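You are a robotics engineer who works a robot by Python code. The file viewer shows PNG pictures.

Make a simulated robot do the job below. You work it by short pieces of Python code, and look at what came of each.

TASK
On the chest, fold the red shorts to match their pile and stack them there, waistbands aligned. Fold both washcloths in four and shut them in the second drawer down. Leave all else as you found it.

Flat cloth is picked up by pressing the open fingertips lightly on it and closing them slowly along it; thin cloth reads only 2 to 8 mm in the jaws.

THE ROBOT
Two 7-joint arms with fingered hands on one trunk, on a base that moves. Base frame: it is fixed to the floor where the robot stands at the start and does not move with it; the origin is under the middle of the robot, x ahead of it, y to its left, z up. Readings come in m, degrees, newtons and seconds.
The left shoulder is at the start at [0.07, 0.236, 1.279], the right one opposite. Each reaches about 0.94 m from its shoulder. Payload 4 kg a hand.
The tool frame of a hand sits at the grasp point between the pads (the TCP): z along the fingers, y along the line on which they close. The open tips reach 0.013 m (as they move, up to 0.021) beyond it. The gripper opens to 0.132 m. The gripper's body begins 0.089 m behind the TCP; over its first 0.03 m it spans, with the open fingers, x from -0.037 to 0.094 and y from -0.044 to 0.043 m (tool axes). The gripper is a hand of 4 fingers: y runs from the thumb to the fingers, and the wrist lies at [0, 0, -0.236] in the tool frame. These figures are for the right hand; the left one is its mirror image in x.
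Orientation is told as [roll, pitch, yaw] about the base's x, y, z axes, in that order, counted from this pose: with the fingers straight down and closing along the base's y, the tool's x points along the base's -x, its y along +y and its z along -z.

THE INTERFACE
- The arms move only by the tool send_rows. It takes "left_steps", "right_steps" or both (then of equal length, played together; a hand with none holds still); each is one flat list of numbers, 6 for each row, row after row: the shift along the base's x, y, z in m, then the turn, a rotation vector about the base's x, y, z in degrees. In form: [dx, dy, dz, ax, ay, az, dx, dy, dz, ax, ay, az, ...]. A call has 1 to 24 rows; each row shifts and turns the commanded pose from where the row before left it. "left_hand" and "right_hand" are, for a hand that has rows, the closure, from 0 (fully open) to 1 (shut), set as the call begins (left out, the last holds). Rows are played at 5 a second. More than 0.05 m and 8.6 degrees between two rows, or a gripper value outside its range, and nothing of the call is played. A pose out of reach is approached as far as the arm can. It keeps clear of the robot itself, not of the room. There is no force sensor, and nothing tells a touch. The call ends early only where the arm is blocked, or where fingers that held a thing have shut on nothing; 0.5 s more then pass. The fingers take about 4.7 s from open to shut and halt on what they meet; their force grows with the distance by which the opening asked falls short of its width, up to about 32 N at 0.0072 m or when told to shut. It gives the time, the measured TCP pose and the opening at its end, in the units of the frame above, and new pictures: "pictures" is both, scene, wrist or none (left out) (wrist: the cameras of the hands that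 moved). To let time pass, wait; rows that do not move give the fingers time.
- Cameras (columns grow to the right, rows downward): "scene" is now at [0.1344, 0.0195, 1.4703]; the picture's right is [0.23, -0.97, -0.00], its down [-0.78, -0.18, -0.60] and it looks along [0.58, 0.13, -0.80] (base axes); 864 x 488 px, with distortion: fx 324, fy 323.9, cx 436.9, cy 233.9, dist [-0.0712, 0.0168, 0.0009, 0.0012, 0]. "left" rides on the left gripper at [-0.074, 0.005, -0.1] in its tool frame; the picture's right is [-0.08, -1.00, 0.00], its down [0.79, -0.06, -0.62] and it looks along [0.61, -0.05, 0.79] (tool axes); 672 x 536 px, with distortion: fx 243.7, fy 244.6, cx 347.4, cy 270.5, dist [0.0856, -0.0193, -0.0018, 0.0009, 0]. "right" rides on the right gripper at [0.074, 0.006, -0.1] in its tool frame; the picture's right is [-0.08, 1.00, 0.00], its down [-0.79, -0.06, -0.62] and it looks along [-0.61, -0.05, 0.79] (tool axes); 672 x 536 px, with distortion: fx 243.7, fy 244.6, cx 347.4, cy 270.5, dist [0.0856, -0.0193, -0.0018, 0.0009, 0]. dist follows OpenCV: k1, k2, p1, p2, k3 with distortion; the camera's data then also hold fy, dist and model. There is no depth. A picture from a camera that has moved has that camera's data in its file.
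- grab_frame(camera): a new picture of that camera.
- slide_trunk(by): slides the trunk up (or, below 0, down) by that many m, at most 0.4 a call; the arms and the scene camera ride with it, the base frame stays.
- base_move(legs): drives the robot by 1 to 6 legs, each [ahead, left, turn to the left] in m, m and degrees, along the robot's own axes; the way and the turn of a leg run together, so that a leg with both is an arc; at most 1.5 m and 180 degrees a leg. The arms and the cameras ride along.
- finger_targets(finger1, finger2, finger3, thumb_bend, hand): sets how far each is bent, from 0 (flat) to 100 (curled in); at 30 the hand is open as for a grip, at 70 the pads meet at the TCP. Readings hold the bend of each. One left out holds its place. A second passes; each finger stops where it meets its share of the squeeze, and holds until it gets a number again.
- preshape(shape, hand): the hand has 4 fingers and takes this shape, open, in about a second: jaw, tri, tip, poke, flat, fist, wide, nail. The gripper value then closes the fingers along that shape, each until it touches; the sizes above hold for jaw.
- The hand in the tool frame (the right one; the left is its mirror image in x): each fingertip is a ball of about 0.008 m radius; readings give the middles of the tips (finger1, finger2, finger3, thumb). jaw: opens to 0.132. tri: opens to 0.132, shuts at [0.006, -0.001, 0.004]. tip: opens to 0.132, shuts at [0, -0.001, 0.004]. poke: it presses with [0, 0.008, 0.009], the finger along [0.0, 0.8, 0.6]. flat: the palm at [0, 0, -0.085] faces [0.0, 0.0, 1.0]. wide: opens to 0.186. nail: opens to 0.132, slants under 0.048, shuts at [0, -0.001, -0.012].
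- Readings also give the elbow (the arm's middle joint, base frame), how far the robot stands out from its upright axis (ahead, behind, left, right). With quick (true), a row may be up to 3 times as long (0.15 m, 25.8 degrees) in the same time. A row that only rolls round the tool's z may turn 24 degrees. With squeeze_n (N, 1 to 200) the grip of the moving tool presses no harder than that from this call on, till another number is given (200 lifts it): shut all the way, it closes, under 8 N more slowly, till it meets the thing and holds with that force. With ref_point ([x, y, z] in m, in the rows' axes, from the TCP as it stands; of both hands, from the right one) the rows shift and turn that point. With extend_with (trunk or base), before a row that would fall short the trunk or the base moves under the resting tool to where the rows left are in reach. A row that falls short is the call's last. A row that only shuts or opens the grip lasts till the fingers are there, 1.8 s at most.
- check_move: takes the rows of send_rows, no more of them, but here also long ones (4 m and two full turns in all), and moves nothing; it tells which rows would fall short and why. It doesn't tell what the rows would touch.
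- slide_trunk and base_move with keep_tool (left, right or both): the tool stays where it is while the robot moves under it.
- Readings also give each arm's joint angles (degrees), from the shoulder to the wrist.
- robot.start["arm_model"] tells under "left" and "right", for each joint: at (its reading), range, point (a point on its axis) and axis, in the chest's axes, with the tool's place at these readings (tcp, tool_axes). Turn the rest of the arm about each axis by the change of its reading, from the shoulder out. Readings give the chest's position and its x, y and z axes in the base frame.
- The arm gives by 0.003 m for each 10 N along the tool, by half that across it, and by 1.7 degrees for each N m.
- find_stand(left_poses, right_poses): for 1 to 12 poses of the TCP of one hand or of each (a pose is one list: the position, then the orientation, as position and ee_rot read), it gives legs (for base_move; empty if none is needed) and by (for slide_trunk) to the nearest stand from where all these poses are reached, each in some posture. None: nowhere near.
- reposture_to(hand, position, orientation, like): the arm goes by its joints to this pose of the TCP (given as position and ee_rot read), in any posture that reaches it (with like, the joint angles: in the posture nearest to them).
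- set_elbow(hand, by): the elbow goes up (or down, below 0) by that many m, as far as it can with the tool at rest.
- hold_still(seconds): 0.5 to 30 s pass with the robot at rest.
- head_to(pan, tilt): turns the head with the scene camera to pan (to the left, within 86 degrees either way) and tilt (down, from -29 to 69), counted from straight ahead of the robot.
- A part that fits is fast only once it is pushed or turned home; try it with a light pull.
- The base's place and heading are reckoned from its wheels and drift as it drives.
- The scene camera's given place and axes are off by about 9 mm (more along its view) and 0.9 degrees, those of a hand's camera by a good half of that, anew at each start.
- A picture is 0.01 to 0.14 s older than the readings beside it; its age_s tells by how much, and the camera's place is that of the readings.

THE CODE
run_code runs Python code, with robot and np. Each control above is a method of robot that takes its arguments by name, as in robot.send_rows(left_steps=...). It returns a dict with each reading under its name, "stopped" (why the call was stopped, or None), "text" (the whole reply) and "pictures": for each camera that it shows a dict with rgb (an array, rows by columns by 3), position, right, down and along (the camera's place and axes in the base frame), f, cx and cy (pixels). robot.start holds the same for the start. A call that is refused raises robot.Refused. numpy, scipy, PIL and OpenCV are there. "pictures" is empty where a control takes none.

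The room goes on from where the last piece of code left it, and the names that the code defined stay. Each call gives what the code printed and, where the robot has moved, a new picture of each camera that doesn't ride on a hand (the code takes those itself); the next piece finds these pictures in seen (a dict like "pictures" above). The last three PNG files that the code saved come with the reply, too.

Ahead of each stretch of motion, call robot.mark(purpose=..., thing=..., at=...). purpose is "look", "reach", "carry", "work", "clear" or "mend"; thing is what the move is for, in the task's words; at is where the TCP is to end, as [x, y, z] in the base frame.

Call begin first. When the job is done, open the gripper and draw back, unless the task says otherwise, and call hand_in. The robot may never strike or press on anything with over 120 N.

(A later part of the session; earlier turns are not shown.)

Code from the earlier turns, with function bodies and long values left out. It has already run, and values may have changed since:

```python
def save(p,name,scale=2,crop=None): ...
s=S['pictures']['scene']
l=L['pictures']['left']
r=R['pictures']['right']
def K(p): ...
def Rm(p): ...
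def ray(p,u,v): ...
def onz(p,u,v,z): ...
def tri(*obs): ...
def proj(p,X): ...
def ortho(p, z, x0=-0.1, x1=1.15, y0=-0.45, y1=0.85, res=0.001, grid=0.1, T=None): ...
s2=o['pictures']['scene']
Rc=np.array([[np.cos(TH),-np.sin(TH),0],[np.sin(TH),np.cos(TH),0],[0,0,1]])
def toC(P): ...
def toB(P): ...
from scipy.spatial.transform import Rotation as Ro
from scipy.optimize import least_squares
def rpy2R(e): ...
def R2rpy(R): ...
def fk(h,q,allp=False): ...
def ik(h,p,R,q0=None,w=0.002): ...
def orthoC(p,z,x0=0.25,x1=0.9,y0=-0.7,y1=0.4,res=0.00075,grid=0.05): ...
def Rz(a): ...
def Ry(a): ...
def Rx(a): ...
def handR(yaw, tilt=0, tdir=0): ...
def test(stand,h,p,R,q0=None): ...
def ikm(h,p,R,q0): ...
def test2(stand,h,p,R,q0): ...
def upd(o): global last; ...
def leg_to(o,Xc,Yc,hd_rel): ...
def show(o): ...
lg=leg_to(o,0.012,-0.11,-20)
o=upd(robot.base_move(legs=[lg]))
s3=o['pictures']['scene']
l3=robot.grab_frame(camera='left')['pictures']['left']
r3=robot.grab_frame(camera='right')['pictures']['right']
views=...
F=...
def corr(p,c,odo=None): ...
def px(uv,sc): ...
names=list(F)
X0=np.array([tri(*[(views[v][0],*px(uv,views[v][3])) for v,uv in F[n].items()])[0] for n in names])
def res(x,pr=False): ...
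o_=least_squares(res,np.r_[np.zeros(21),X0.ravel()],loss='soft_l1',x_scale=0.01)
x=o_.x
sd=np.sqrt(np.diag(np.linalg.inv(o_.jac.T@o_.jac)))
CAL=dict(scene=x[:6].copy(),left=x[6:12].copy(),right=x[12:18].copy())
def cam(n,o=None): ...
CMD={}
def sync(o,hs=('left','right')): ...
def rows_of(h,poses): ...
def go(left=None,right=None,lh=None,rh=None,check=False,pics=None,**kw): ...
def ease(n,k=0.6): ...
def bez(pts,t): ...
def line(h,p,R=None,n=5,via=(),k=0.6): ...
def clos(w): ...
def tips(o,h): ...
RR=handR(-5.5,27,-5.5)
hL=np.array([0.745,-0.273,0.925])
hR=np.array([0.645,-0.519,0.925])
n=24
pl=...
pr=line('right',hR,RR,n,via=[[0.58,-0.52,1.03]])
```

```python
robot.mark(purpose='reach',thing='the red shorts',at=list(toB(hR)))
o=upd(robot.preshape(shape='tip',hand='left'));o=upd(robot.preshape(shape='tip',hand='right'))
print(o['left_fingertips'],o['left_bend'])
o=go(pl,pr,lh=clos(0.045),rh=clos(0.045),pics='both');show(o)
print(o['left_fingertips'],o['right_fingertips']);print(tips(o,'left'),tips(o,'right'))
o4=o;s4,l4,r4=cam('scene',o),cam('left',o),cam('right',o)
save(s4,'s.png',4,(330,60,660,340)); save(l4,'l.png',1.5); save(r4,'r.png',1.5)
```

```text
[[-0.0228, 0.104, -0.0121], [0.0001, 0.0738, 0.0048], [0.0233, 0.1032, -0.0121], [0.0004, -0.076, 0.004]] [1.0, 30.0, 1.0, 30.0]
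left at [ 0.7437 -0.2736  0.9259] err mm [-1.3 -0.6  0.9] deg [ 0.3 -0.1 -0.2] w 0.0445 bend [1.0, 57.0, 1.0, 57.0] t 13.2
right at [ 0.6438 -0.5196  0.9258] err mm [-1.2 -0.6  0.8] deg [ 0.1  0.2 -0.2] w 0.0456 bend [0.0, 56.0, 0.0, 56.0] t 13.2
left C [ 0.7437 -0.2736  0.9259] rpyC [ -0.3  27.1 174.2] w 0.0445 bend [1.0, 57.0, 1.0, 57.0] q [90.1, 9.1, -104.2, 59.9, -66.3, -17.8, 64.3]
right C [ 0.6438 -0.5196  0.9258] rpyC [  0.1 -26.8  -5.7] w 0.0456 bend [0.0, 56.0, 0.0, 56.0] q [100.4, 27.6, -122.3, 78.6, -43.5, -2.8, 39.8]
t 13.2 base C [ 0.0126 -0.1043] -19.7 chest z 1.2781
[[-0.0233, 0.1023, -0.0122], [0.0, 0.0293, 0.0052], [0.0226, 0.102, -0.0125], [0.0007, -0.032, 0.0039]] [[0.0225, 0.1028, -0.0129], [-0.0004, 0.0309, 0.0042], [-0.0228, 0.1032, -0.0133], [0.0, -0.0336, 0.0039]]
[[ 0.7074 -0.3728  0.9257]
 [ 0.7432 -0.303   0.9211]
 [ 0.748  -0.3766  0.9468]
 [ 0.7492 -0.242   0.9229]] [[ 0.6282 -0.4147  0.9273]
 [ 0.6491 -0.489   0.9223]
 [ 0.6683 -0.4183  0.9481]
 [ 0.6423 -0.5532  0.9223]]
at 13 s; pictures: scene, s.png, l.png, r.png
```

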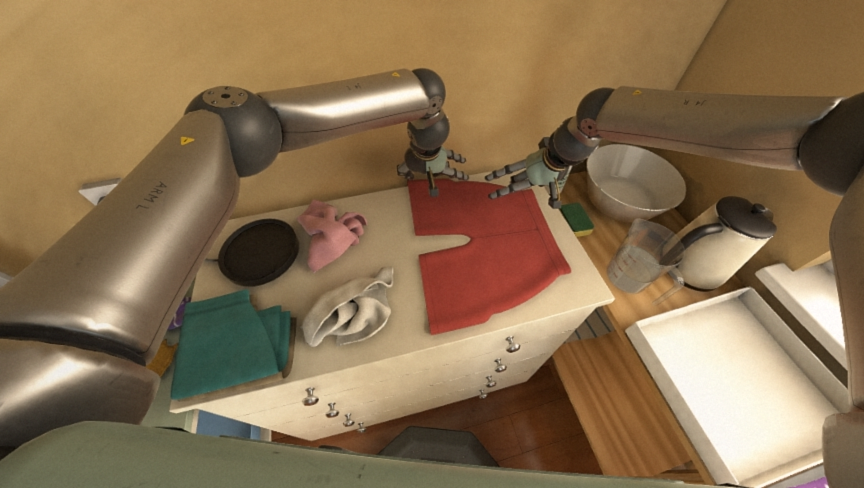

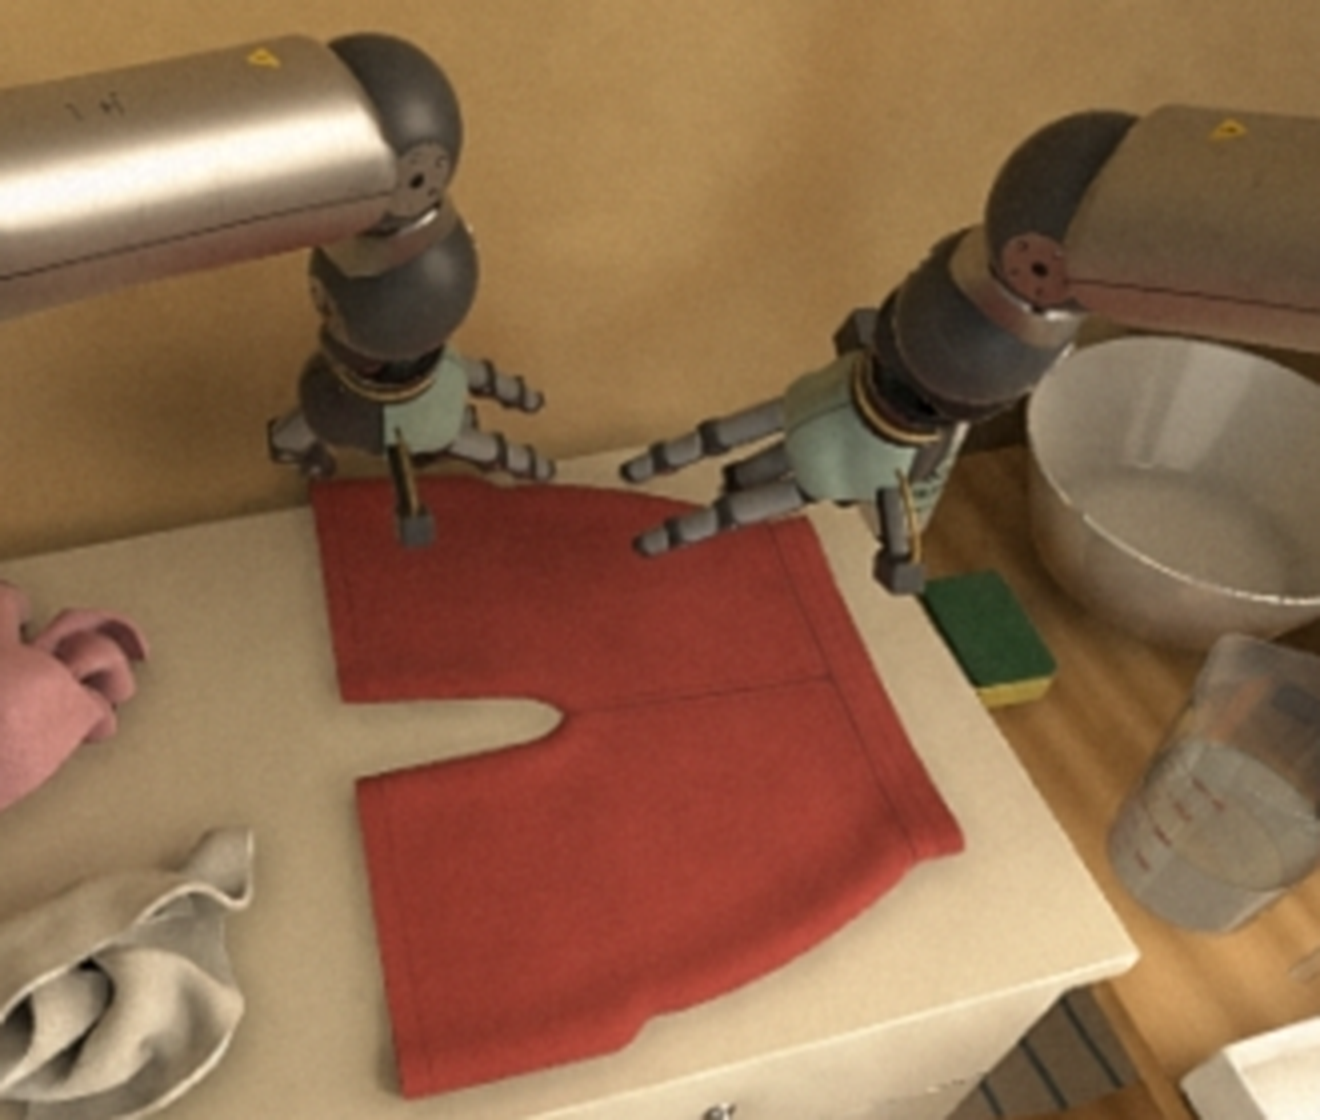

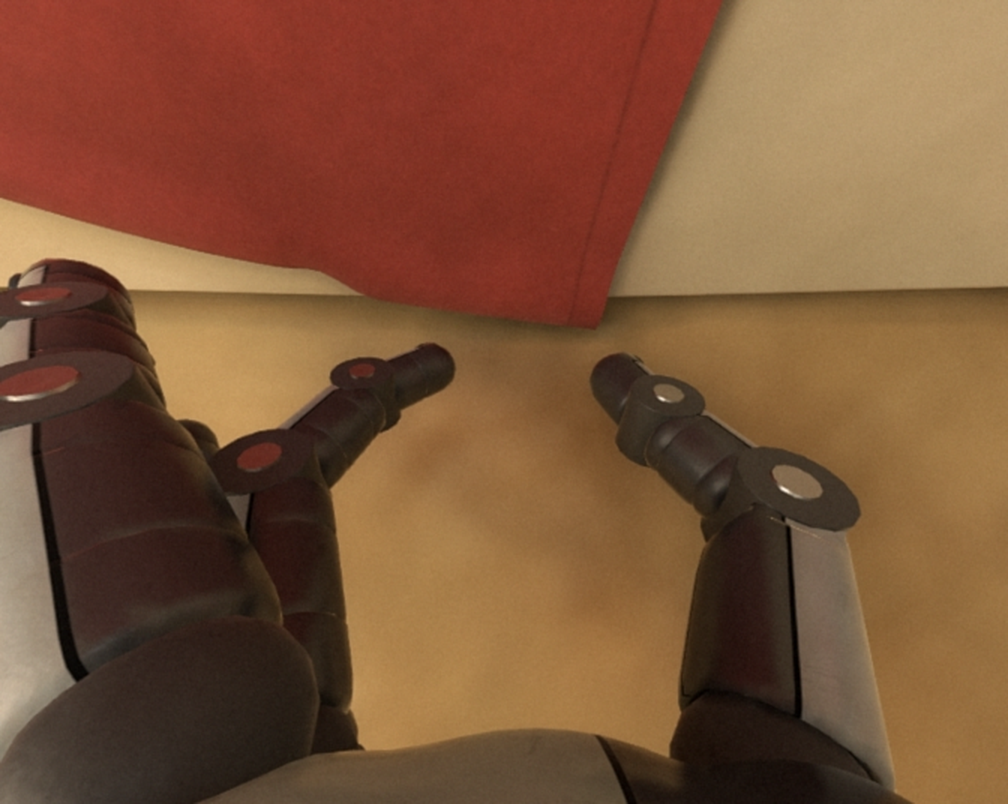

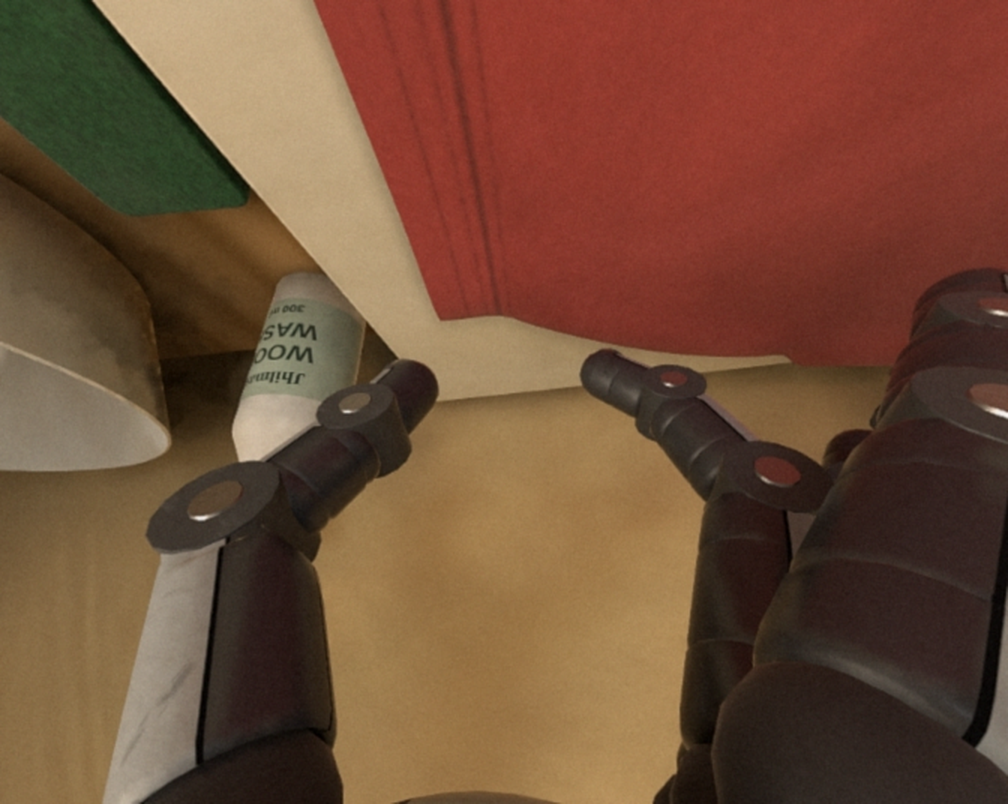

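```python
for h,c in(('left',l4),('right',r4)):
    print(h,(proj(c,toB(tips(o4,h)))+.5)*1.5,(proj(c['raw'],toB(tips(o4,h)))+.5)*1.5)
print((proj(s4,toB(np.r_[tips(o4,'left'),tips(o4,'right')]))+.5-[330,60])*4)
views.update(l4=(l4['raw'],'left',1,1.5),r4=(r4['raw'],'right',1,1.5),s4=(s4['raw'],'scene',1,2))
F['I']['l4']=(598,329);F['E']['r4']=(440,321);F['E']['s4']=((808/4+330)*2,(518/4+60)*2)
F['J'].pop('s3');F['J']['s4']=(308*2,270.5*2)
TIPOBS=[('l4',toB(tips(o4,'left')[1]),(433,367)),('l4',toB(tips(o4,'left')[3]),(614,378)),('r4',toB(tips(o4,'right')[1]),(604,372)),('r4',toB(tips(o4,'right')[3]),(414,385))]
EDG=[('l4',(140,291),'back'),('l4',(700,294),'back'),('l4',(990,288),'back'),('r4',(450,400),'back'),('r4',(770,366),'back'),('r4',(110,20),'right'),('r4',(300,238),'right')]
def res2(x,pr=False):
    out=list(res(x,pr));cal=dict(scene=x[:6],left=x[6:12],right=x[12:18]);P=x[21:].reshape(-1,3)
    for v,X,uv in TIPOBS:
        e=proj(corr(views[v][0],cal[views[v][1]]),X)[0]-px(uv,views[v][3]);out+=list(e/2.5)
        if pr: print('tip',v,e)
    for v,uv,w in EDG:
        a,b=(P[1],P[2]) if w=='back' else (P[0],P[1]);oo,d=ray(corr(views[v][0],cal[views[v][1]]),*px(uv,views[v][3]))
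        nn=np.cross(b-a,d);nn/=np.linalg.norm(nn);e=nn@(oo-a);out.append(e/0.0015)
        if pr: print('edge',v,round(e,4))
    return np.array(out)
o_=least_squares(res2,x,loss='soft_l1',x_scale=0.01);x=o_.x
res2(x,True);print(x[:18].reshape(3,6),x[18:21]);sd=np.sqrt(np.diag(np.linalg.inv(o_.jac.T@o_.jac)))
PT={}
for n,p,e in zip(names,x[21:].reshape(-1,3),sd[21:].reshape(-1,3)): print(n,toC(p),e);PT[n]=toC(p)
```

```text
left [[ 99.6035 303.9284]
 [432.7447 370.4755]
 [192.9416 443.7691]
 [609.6632 385.7432]] [[105.9845 318.0123]
 [434.3725 379.8392]
 [196.8462 452.8373]
 [609.6905 395.0375]]
right [[959.1428 320.5763]
 [609.5694 384.7428]
 [861.8481 461.3436]
 [414.514  397.312 ]] [[940.5168 323.6777]
 [612.4451 383.1374]
 [851.8465 456.6248]
 [426.421  394.4981]]
[[538.6741 469.9313]
 [416.6291 456.8933]
 [527.2775 401.7151]
 [320.6861 465.0627]
 [646.3664 544.2837]
 [746.3705 505.0081]
 [633.0617 472.4751]
 [845.5378 494.9772]]
D s2 [-1.8126  1.1619]
G s2 [ 0.055  -1.5463]
I s3 [-1.4117  0.7951]
J s4 [5.242  1.3014]
Kk s2 [0.549  2.4729]
O s [ 0.0863 -1.5128]
k1R s3 [-0.0044  1.3176]
k1R r [1.437 0.54 ]
k2R r [1.4242 0.5395]
tip l4 [ 1.9447 -1.777 ]
tip l4 [-0.0932  1.3755]
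tip r4 [1.6439 1.4823]
tip r4 [-4.4983  1.2906]
edge l4 -0.0004
edge l4 0.0013
edge l4 0.001
edge r4 0.0018
edge r4 -0.0005
edge r4 0.0002
edge r4 0.001
[[ 0.0051 -0.0021 -0.011  -0.0034  0.0016 -0.0015]
 [-0.0013  0.0057  0.0019  0.0057  0.0013  0.    ]
 [ 0.0038  0.0028  0.0085  0.0058 -0.      0.0021]] [-0.0013 -0.0013  0.0056]
A [ 0.3418 -0.6003  0.8537] [0.0021 0.0014 0.0023]
B [ 0.7885 -0.6024  0.8532] [0.0039 0.0023 0.0024]
C [0.7853 0.2943 0.8537] [0.002  0.0038 0.0025]
D [ 0.4216 -0.5338  0.8648] [0.0022 0.0013 0.0031]
E [ 0.6857 -0.5617  0.8605] [0.0037 0.0019 0.0029]
Fh [ 0.3623 -0.1985  0.8632] [0.001  0.0013 0.0022]
G [ 0.5548 -0.2167  0.8587] [0.0016 0.0018 0.0028]
H [ 0.6092 -0.2215  0.8599] [0.0034 0.0024 0.0043]
I [ 0.7938 -0.2374  0.8677] [0.0037 0.0041 0.0043]
J [0.5591 0.0201 0.8708] [0.0011 0.0011 0.0023]
Kk [0.5424 0.1564 0.8768] [0.0014 0.0017 0.0029]
Lh [0.49   0.0892 0.8762] [0.0011 0.0011 0.0024]
M [0.474  0.069  0.8755] [0.0011 0.001  0.0023]
N [ 0.5548 -0.5156  0.8609] [0.0027 0.0015 0.0029]
O [ 0.5706 -0.3485  0.8565] [0.0021 0.0017 0.0031]
k1R [ 0.3285 -0.3806  0.7461] [0.0022 0.0013 0.0046]
k2R [ 0.3297 -0.3813  0.5685] [0.0028 0.0016 0.0071]
k1L [0.326  0.0689 0.759 ] [0.0013 0.0066 0.0171]
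k2L [0.3315 0.0734 0.5653] [0.0017 0.0083 0.0269]
WL [0.5392 0.2826 0.8824] [0.0018 0.0024 0.0028]
foot [ 0.3657 -0.6182 -0.0005] [0.0051 0.0033 0.01  ]
at 13 s; pictures: none, as the robot has not moved
```

```python
CAL=dict(scene=x[:6].copy(),left=x[6:12].copy(),right=x[12:18].copy());ZT=0.854
RL=handR(174.5,25,-5.5);RR=handR(-5.5,25,-5.5)
gL=np.array([0.767,-0.273,0.872]);gR=np.array([0.664,-0.523,0.872])
pl=line('left',gL,RL,6,via=[[0.764,-0.273,0.90]],k=1);pr=line('right',gR,RR,6,via=[[0.66,-0.523,0.90]],k=1)
o=go(pl,pr,pics='wrist')
print(tips(o,'left'),tips(o,'right'))
l5,r5=cam('left',o),cam('right',o)
save(l5,'l.png',3,(170,130,520,380)); save(r5,'r.png',3,(170,130,520,380))
```

```text
left at [ 0.7662 -0.2734  0.8733] err mm [-0.8 -0.4  1.3] deg [ 0.3 -0.  -0.2] w 0.0445 bend [1.0, 57.0, 1.0, 57.0] t 14.9
right at [ 0.6628 -0.5234  0.8729] err mm [-1.2 -0.4  0.9] deg [ 0.3 -0.1 -0.1] w 0.0456 bend [0.0, 56.0, 0.0, 56.0] t 14.9
[[ 0.7299 -0.3726  0.874 ]
 [ 0.7655 -0.3027  0.8684]
 [ 0.7712 -0.3765  0.8937]
 [ 0.7716 -0.2417  0.8702]] [[ 0.6471 -0.4185  0.8755]
 [ 0.668  -0.4928  0.8694]
 [ 0.6878 -0.4222  0.8951]
 [ 0.6612 -0.5569  0.8692]]
at 15 s; pictures: scene, l.png, r.png
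```

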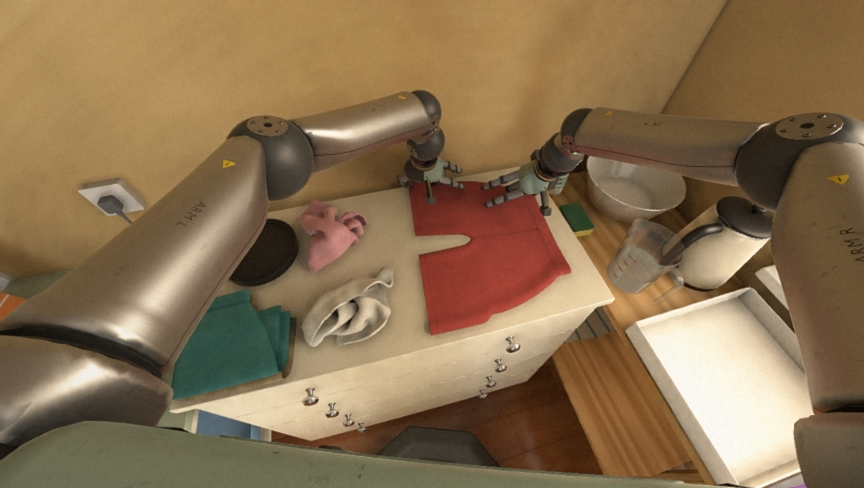

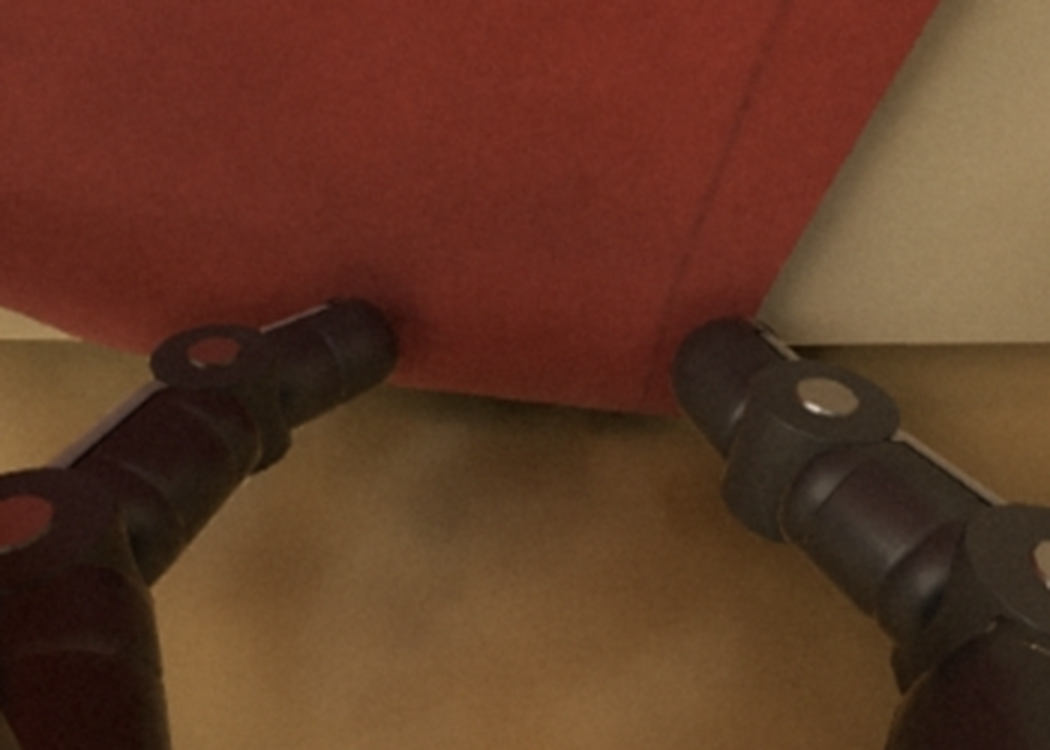

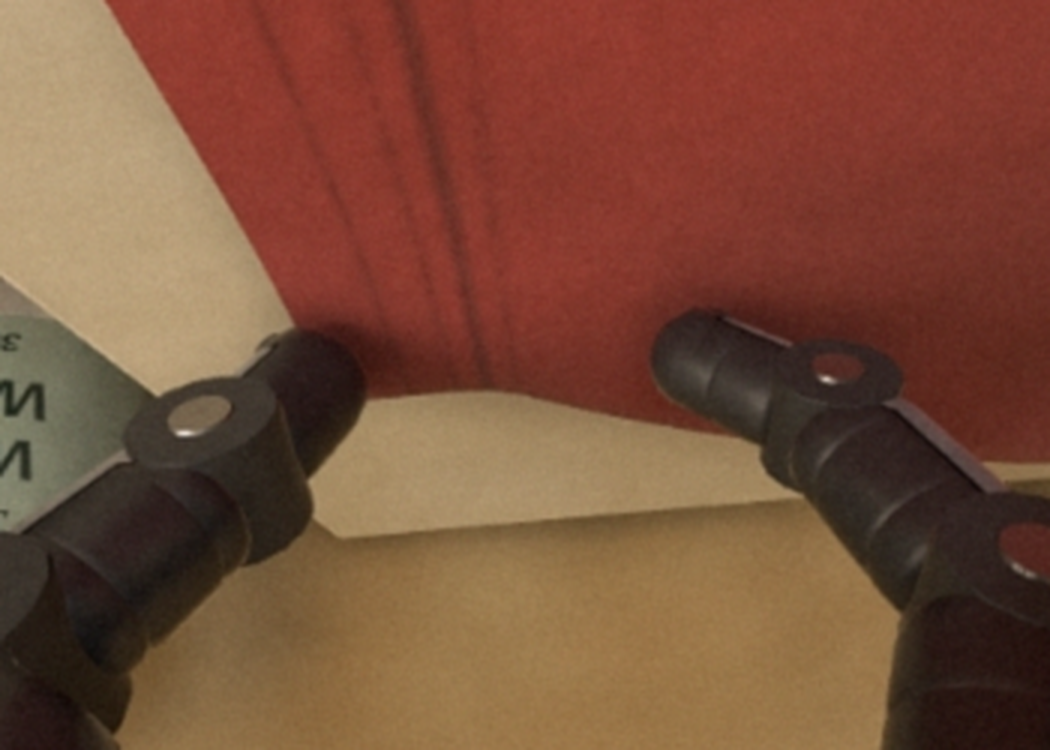

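```python
gL=gL+[0,-0.002,-0.004];gR=gR+[0,0.002,-0.004]
o=go(line('left',gL,None,2),line('right',gR,None,2))
print(o['left_fingertips'],o['right_fingertips'])
gL[2]-=0.003;gR[2]-=0.003
o=go(line('left',gL,None,1),line('right',gR,None,1),pics='wrist')
print(o['left_fingertips'],o['right_fingertips'])
print(tips(o,'left'),tips(o,'right'))
l5,r5=cam('left',o),cam('right',o)
save(l5,'l.png',3,(170,130,520,380)); save(r5,'r.png',3,(170,130,520,380))
```

```text
left at [ 0.7664 -0.2759  0.8691] err mm [-0.6 -0.9  1.1] deg [ 0.3 -0.  -0.2] w 0.0445 bend [1.0, 57.0, 1.0, 57.0] t 15.6
right at [ 0.6625 -0.5208  0.8686] err mm [-1.5  0.2  0.6] deg [ 0.3 -0.1 -0.1] w 0.0456 bend [0.0, 56.0, 0.0, 56.0] t 15.6
[[-0.0233, 0.1023, -0.0122], [0.0, 0.0293, 0.0052], [0.0226, 0.102, -0.0125], [0.0007, -0.032, 0.0039]] [[0.0225, 0.1028, -0.0129], [-0.0004, 0.0309, 0.0042], [-0.0228, 0.1032, -0.0133], [0.0, -0.0336, 0.0039]]
left at [ 0.7663 -0.2759  0.8688] err mm [-0.7 -0.9  3.8] deg [ 0.2 -0.1 -0.1] w 0.0441 bend [1.0, 57.0, 1.0, 56.0] t 16.2
right at [ 0.6625 -0.5209  0.8664] err mm [-1.5  0.1  1.4] deg [ 0.2 -0.1 -0.1] w 0.0456 bend [0.0, 56.0, 0.0, 56.0] t 16.2
[[-0.0233, 0.1023, -0.0122], [0.0, 0.0293, 0.0052], [0.0226, 0.102, -0.0125], [0.0007, -0.032, 0.0039]] [[0.0225, 0.1028, -0.0129], [-0.0004, 0.0309, 0.0042], [-0.0228, 0.1032, -0.0133], [0.0, -0.0336, 0.0039]]
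[[ 0.7301 -0.3752  0.8696]
 [ 0.7656 -0.3053  0.864 ]
 [ 0.7714 -0.379   0.8894]
 [ 0.7717 -0.2443  0.8657]] [[ 0.6469 -0.4161  0.8689]
 [ 0.6677 -0.4903  0.8629]
 [ 0.6876 -0.4197  0.8884]
 [ 0.6609 -0.5545  0.8628]]
at 16 s; pictures: scene, l.png, r.png
```

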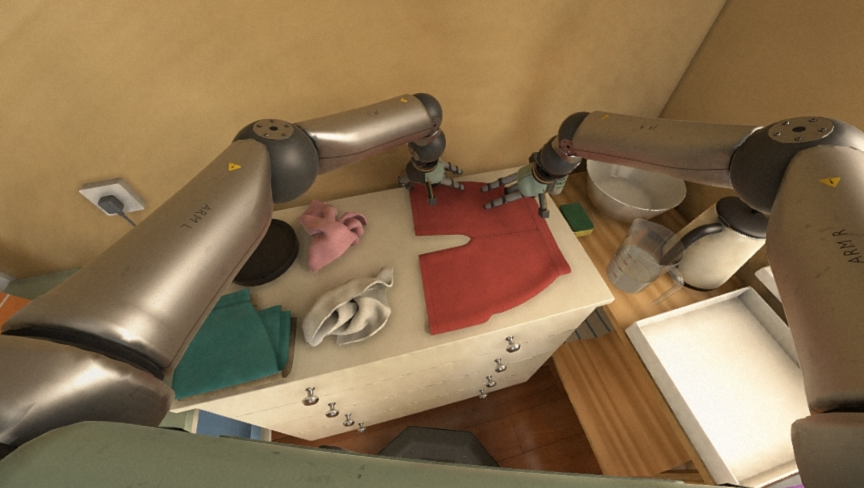

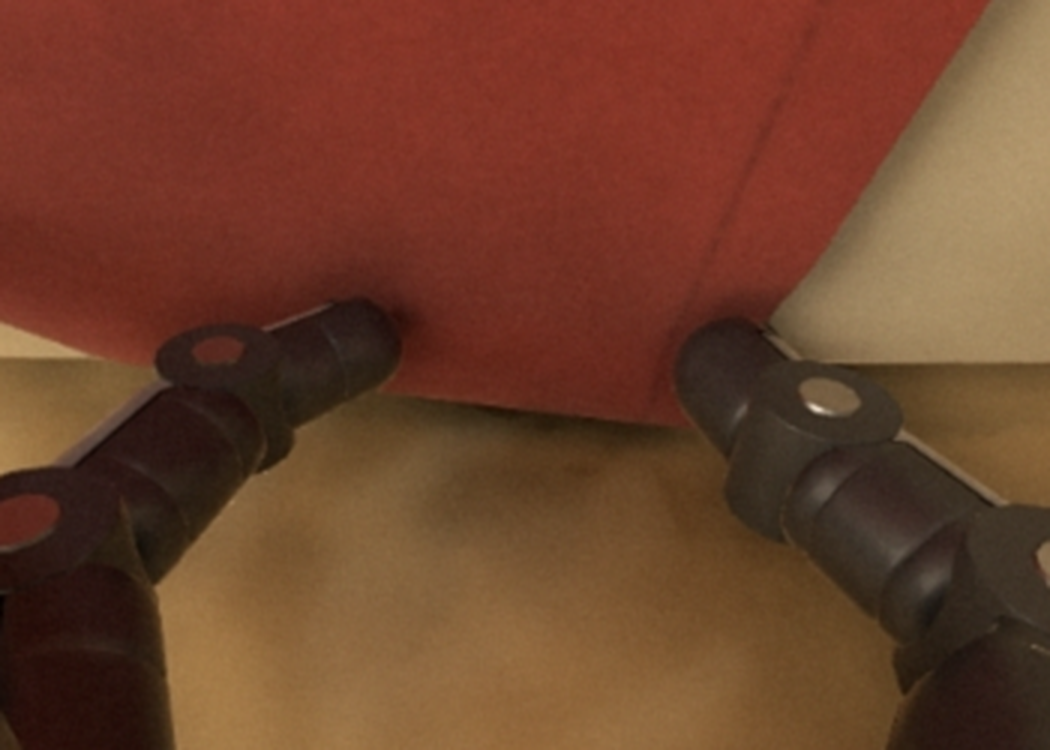

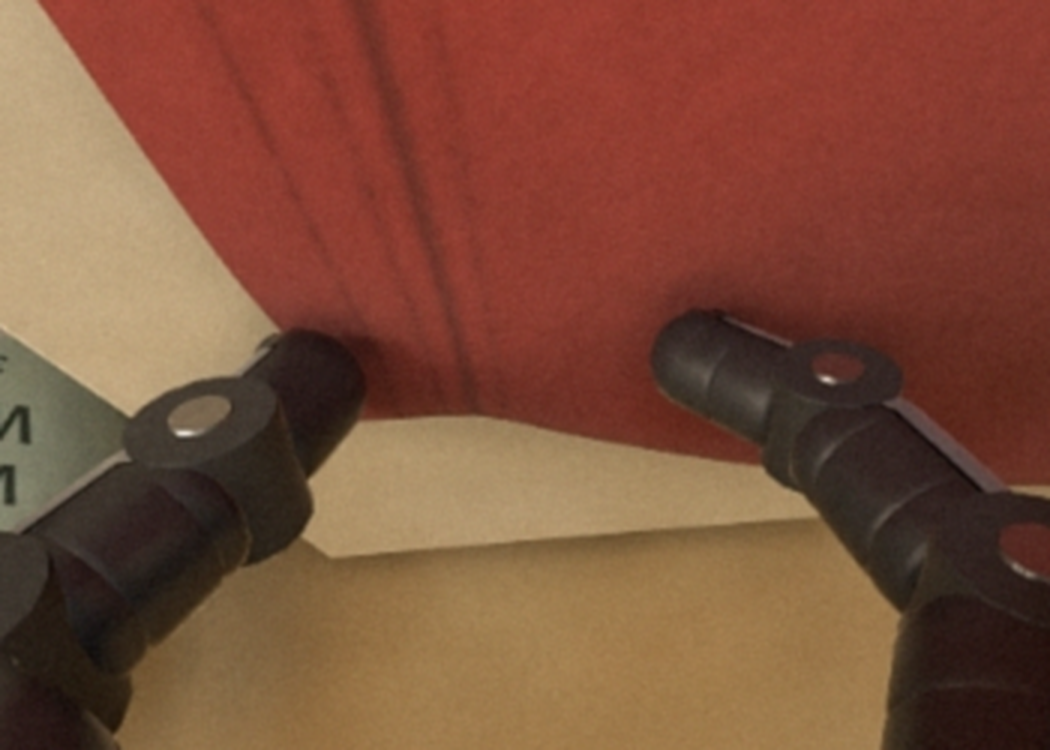

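```python
a_=Rz(-5.5)@[0,1,0];b_=Rz(-5.5)@[1,0,0]
robot.mark(purpose='reach',thing='the red shorts',at=list(toB(gR+0.016*a_)))
pl=[(gL-0.016*a_*min(1,(i+1)/7)+[0,0,0.0005],RL) for i in range(10)]
pr=[(gR+0.016*a_*min(1,(i+1)/7)+[0,0,-0.0015],RR) for i in range(10)]
o=go(pl,pr,lh=1,rh=1,pics='both')
print(o['left_fingertips'],o['right_fingertips'])
l5,r5=cam('left',o),cam('right',o)
save(cam('scene',o),'s.png',4,(330,60,660,340));save(l5,'l.png',3,(170,130,520,380)); save(r5,'r.png',3,(170,130,520,380))
```

```text
left at [ 0.765  -0.2925  0.87  ] err mm [-0.4 -1.6  4.5] deg [ 0.2 -0.2 -0.2] w 0.0 bend [1.0, 68.0, 1.0, 70.0] t 18.6
right at [ 0.6646 -0.5046  0.8669] err mm [-0.9  0.5  3.4] deg [ 0.2 -0.3 -0.1] w 0.0008 bend [2.0, 70.0, 2.0, 70.0] t 18.6
[[-0.0233, 0.1023, -0.0122], [0.0005, 0.0097, 0.0058], [0.0226, 0.102, -0.0125], [0.0003, -0.0087, 0.0038]] [[0.0233, 0.1016, -0.0111], [-0.0001, 0.0083, 0.0046], [-0.0232, 0.1023, -0.0108], [0.0, -0.0099, 0.0047]]
at 19 s; pictures: scene, s.png, l.png, r.png
```

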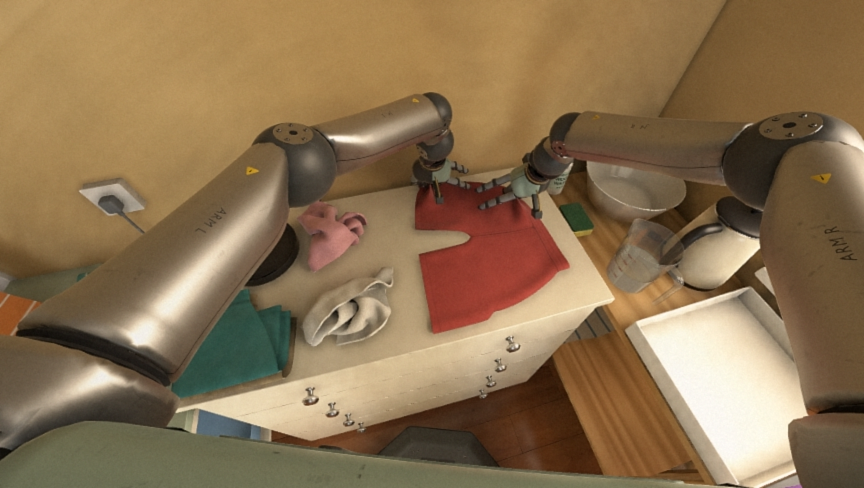

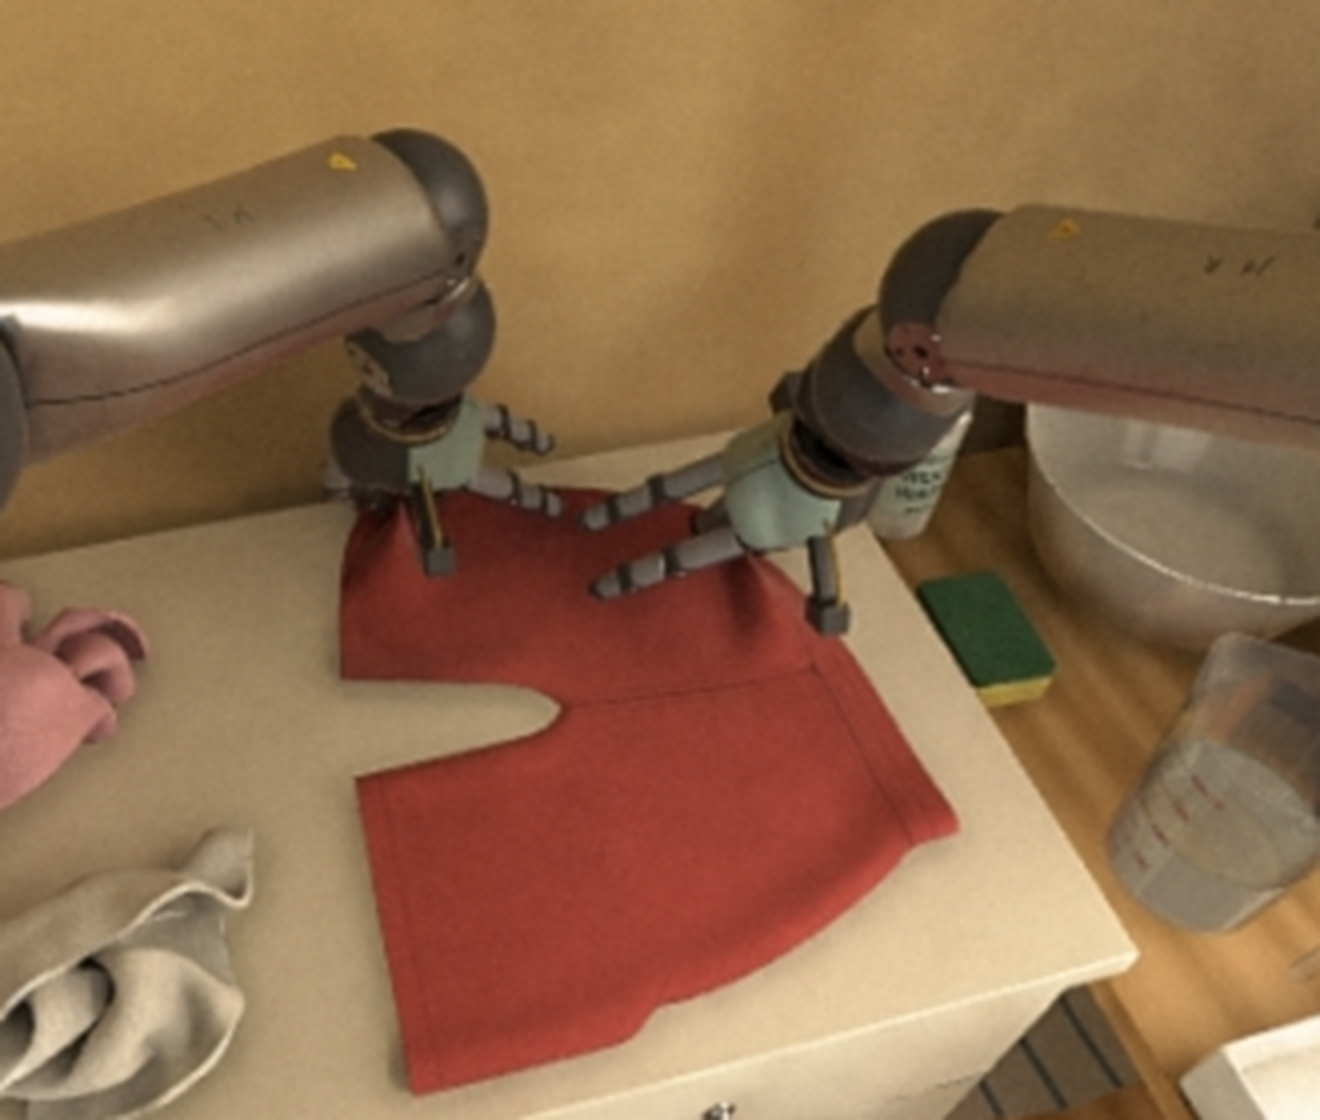

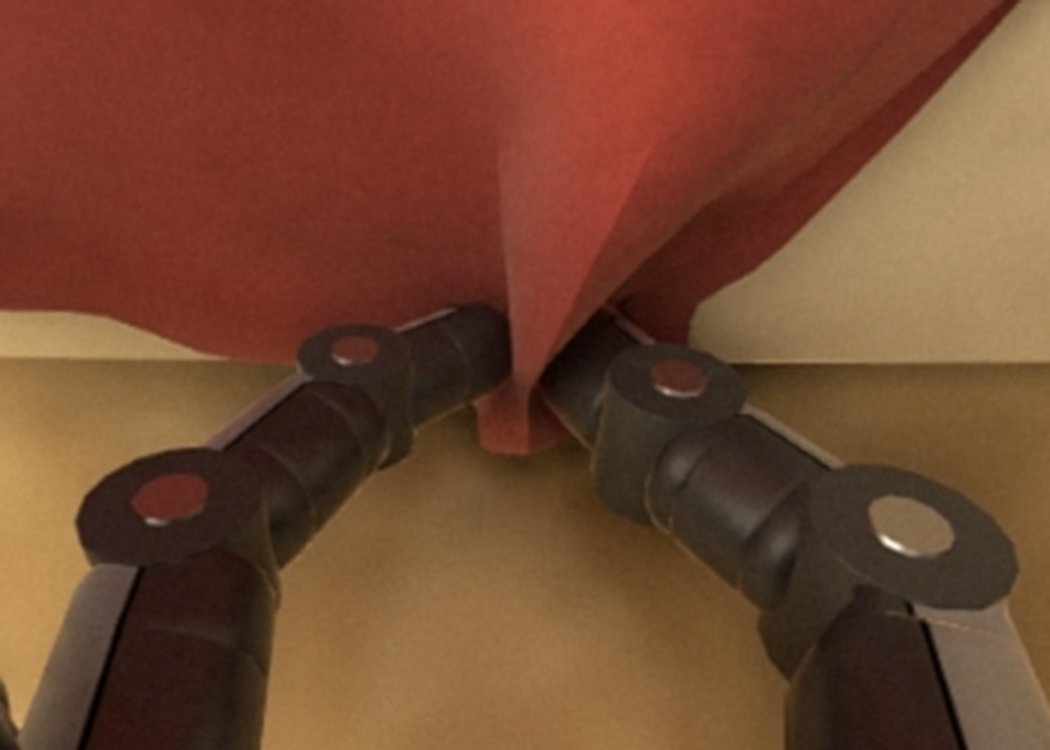

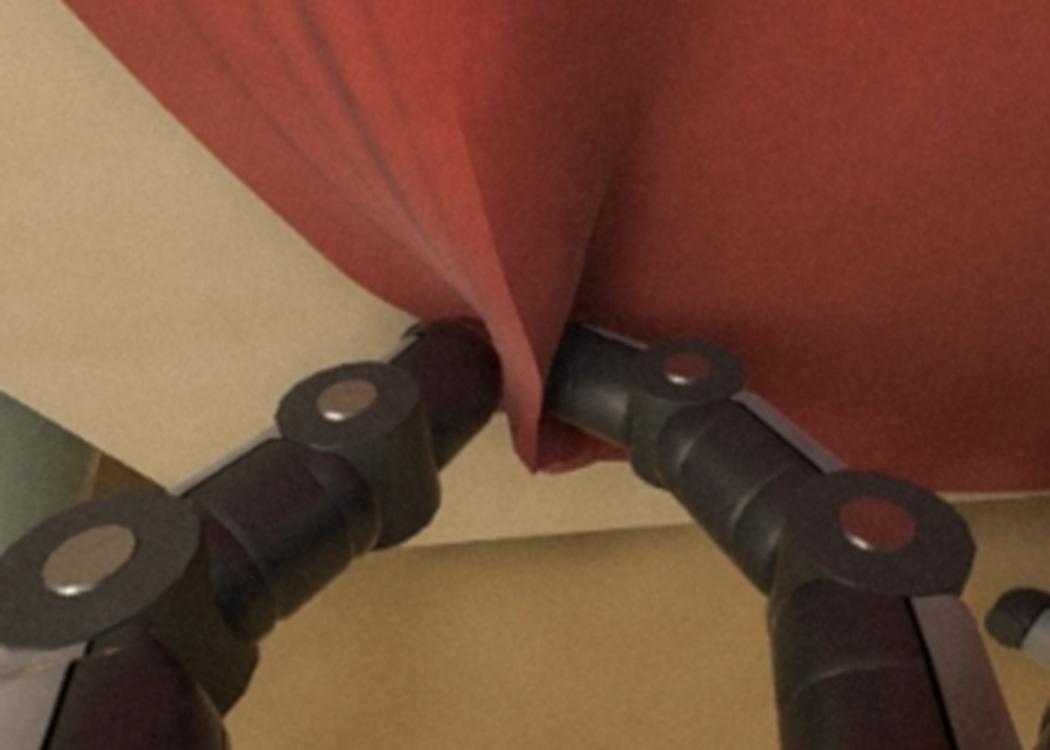

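```python
O_=np.array([0.571,-0.3485,0.868])
def arc(p0,th,hk=0.85,zend=0.0):
    d=(p0-O_)@b_;c=p0-d*b_
    return c+d*np.cos(th)*b_+np.array([0,0,abs(d)*hk*np.sin(th)+zend*th/np.pi])
p0L=CMD['left'][0]+[0,0,0.003];p0R=CMD['right'][0]+[0,0,0.003]
ths=np.radians(100)*ease(12,0.5)
pl=[(arc(p0L,t,0.85,0.02),handR(174.5,25+8*t/np.pi,-5.5)) for t in ths]
pr=[(arc(p0R,t,0.85,0.02),handR(-5.5,25+30*t/np.pi,-5.5)) for t in ths]
robot.mark(purpose='work',thing='the red shorts',at=list(toB(arc(p0R,np.pi,0.85,0.02))))
go(pl,pr,check=True)
o=go(pl,pr,pics='both');show(o)
l5,r5=cam('left',o),cam('right',o)
save(cam('scene',o),'s.png',4,(330,100,660,380));save(l5,'l.png',1.5); save(r5,'r.png',1.5)
```

```text
left_steps 12 rows, max step [0.034 0.473]
right_steps 12 rows, max step [0.02  1.773]
every row is in reach
left fingertips at the last pose, as now bent (base frame): [[0.624, 0.079, 1.036], [0.591, 0.168, 1.033], [0.656, 0.103, 1.059], [0.579, 0.183, 1.035]]
right fingertips at the last pose, as now bent (base frame): [[0.65, 0.07, 0.961], [0.726, 0.014, 0.966], [0.677, 0.09, 0.992], [0.736, -0.002, 0.967]]
left at [ 0.5454 -0.2697  1.0375] err mm [-0.4  0.1  0.5] deg [0.  0.2 0.1] w 0.0 bend [18.0, 69.0, 18.0, 70.0] t 21.7
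right at [ 0.5368 -0.493   0.9698] err mm [-1.3 -0.2  0.9] deg [ 0.   0.2 -0.1] w 0.0006 bend [27.0, 70.0, 26.0, 70.0] t 21.7
left C [ 0.5454 -0.2697  1.0375] rpyC [  0.   29.2 174.6] w 0.0 bend [18.0, 69.0, 18.0, 70.0] q [120.2, 5.4, -116.5, 108.5, -71.1, -5.3, 114.4]
right C [ 0.5368 -0.493   0.9698] rpyC [ -0.  -41.5  -5.6] w 0.0006 bend [27.0, 70.0, 26.0, 70.0] q [104.3, 49.2, -121.1, 116.9, -38.5, -31.8, 42.4]
t 21.7 base C [ 0.0126 -0.1043] -19.7 chest z 1.278
at 22 s; pictures: scene, s.png, l.png, r.png
```

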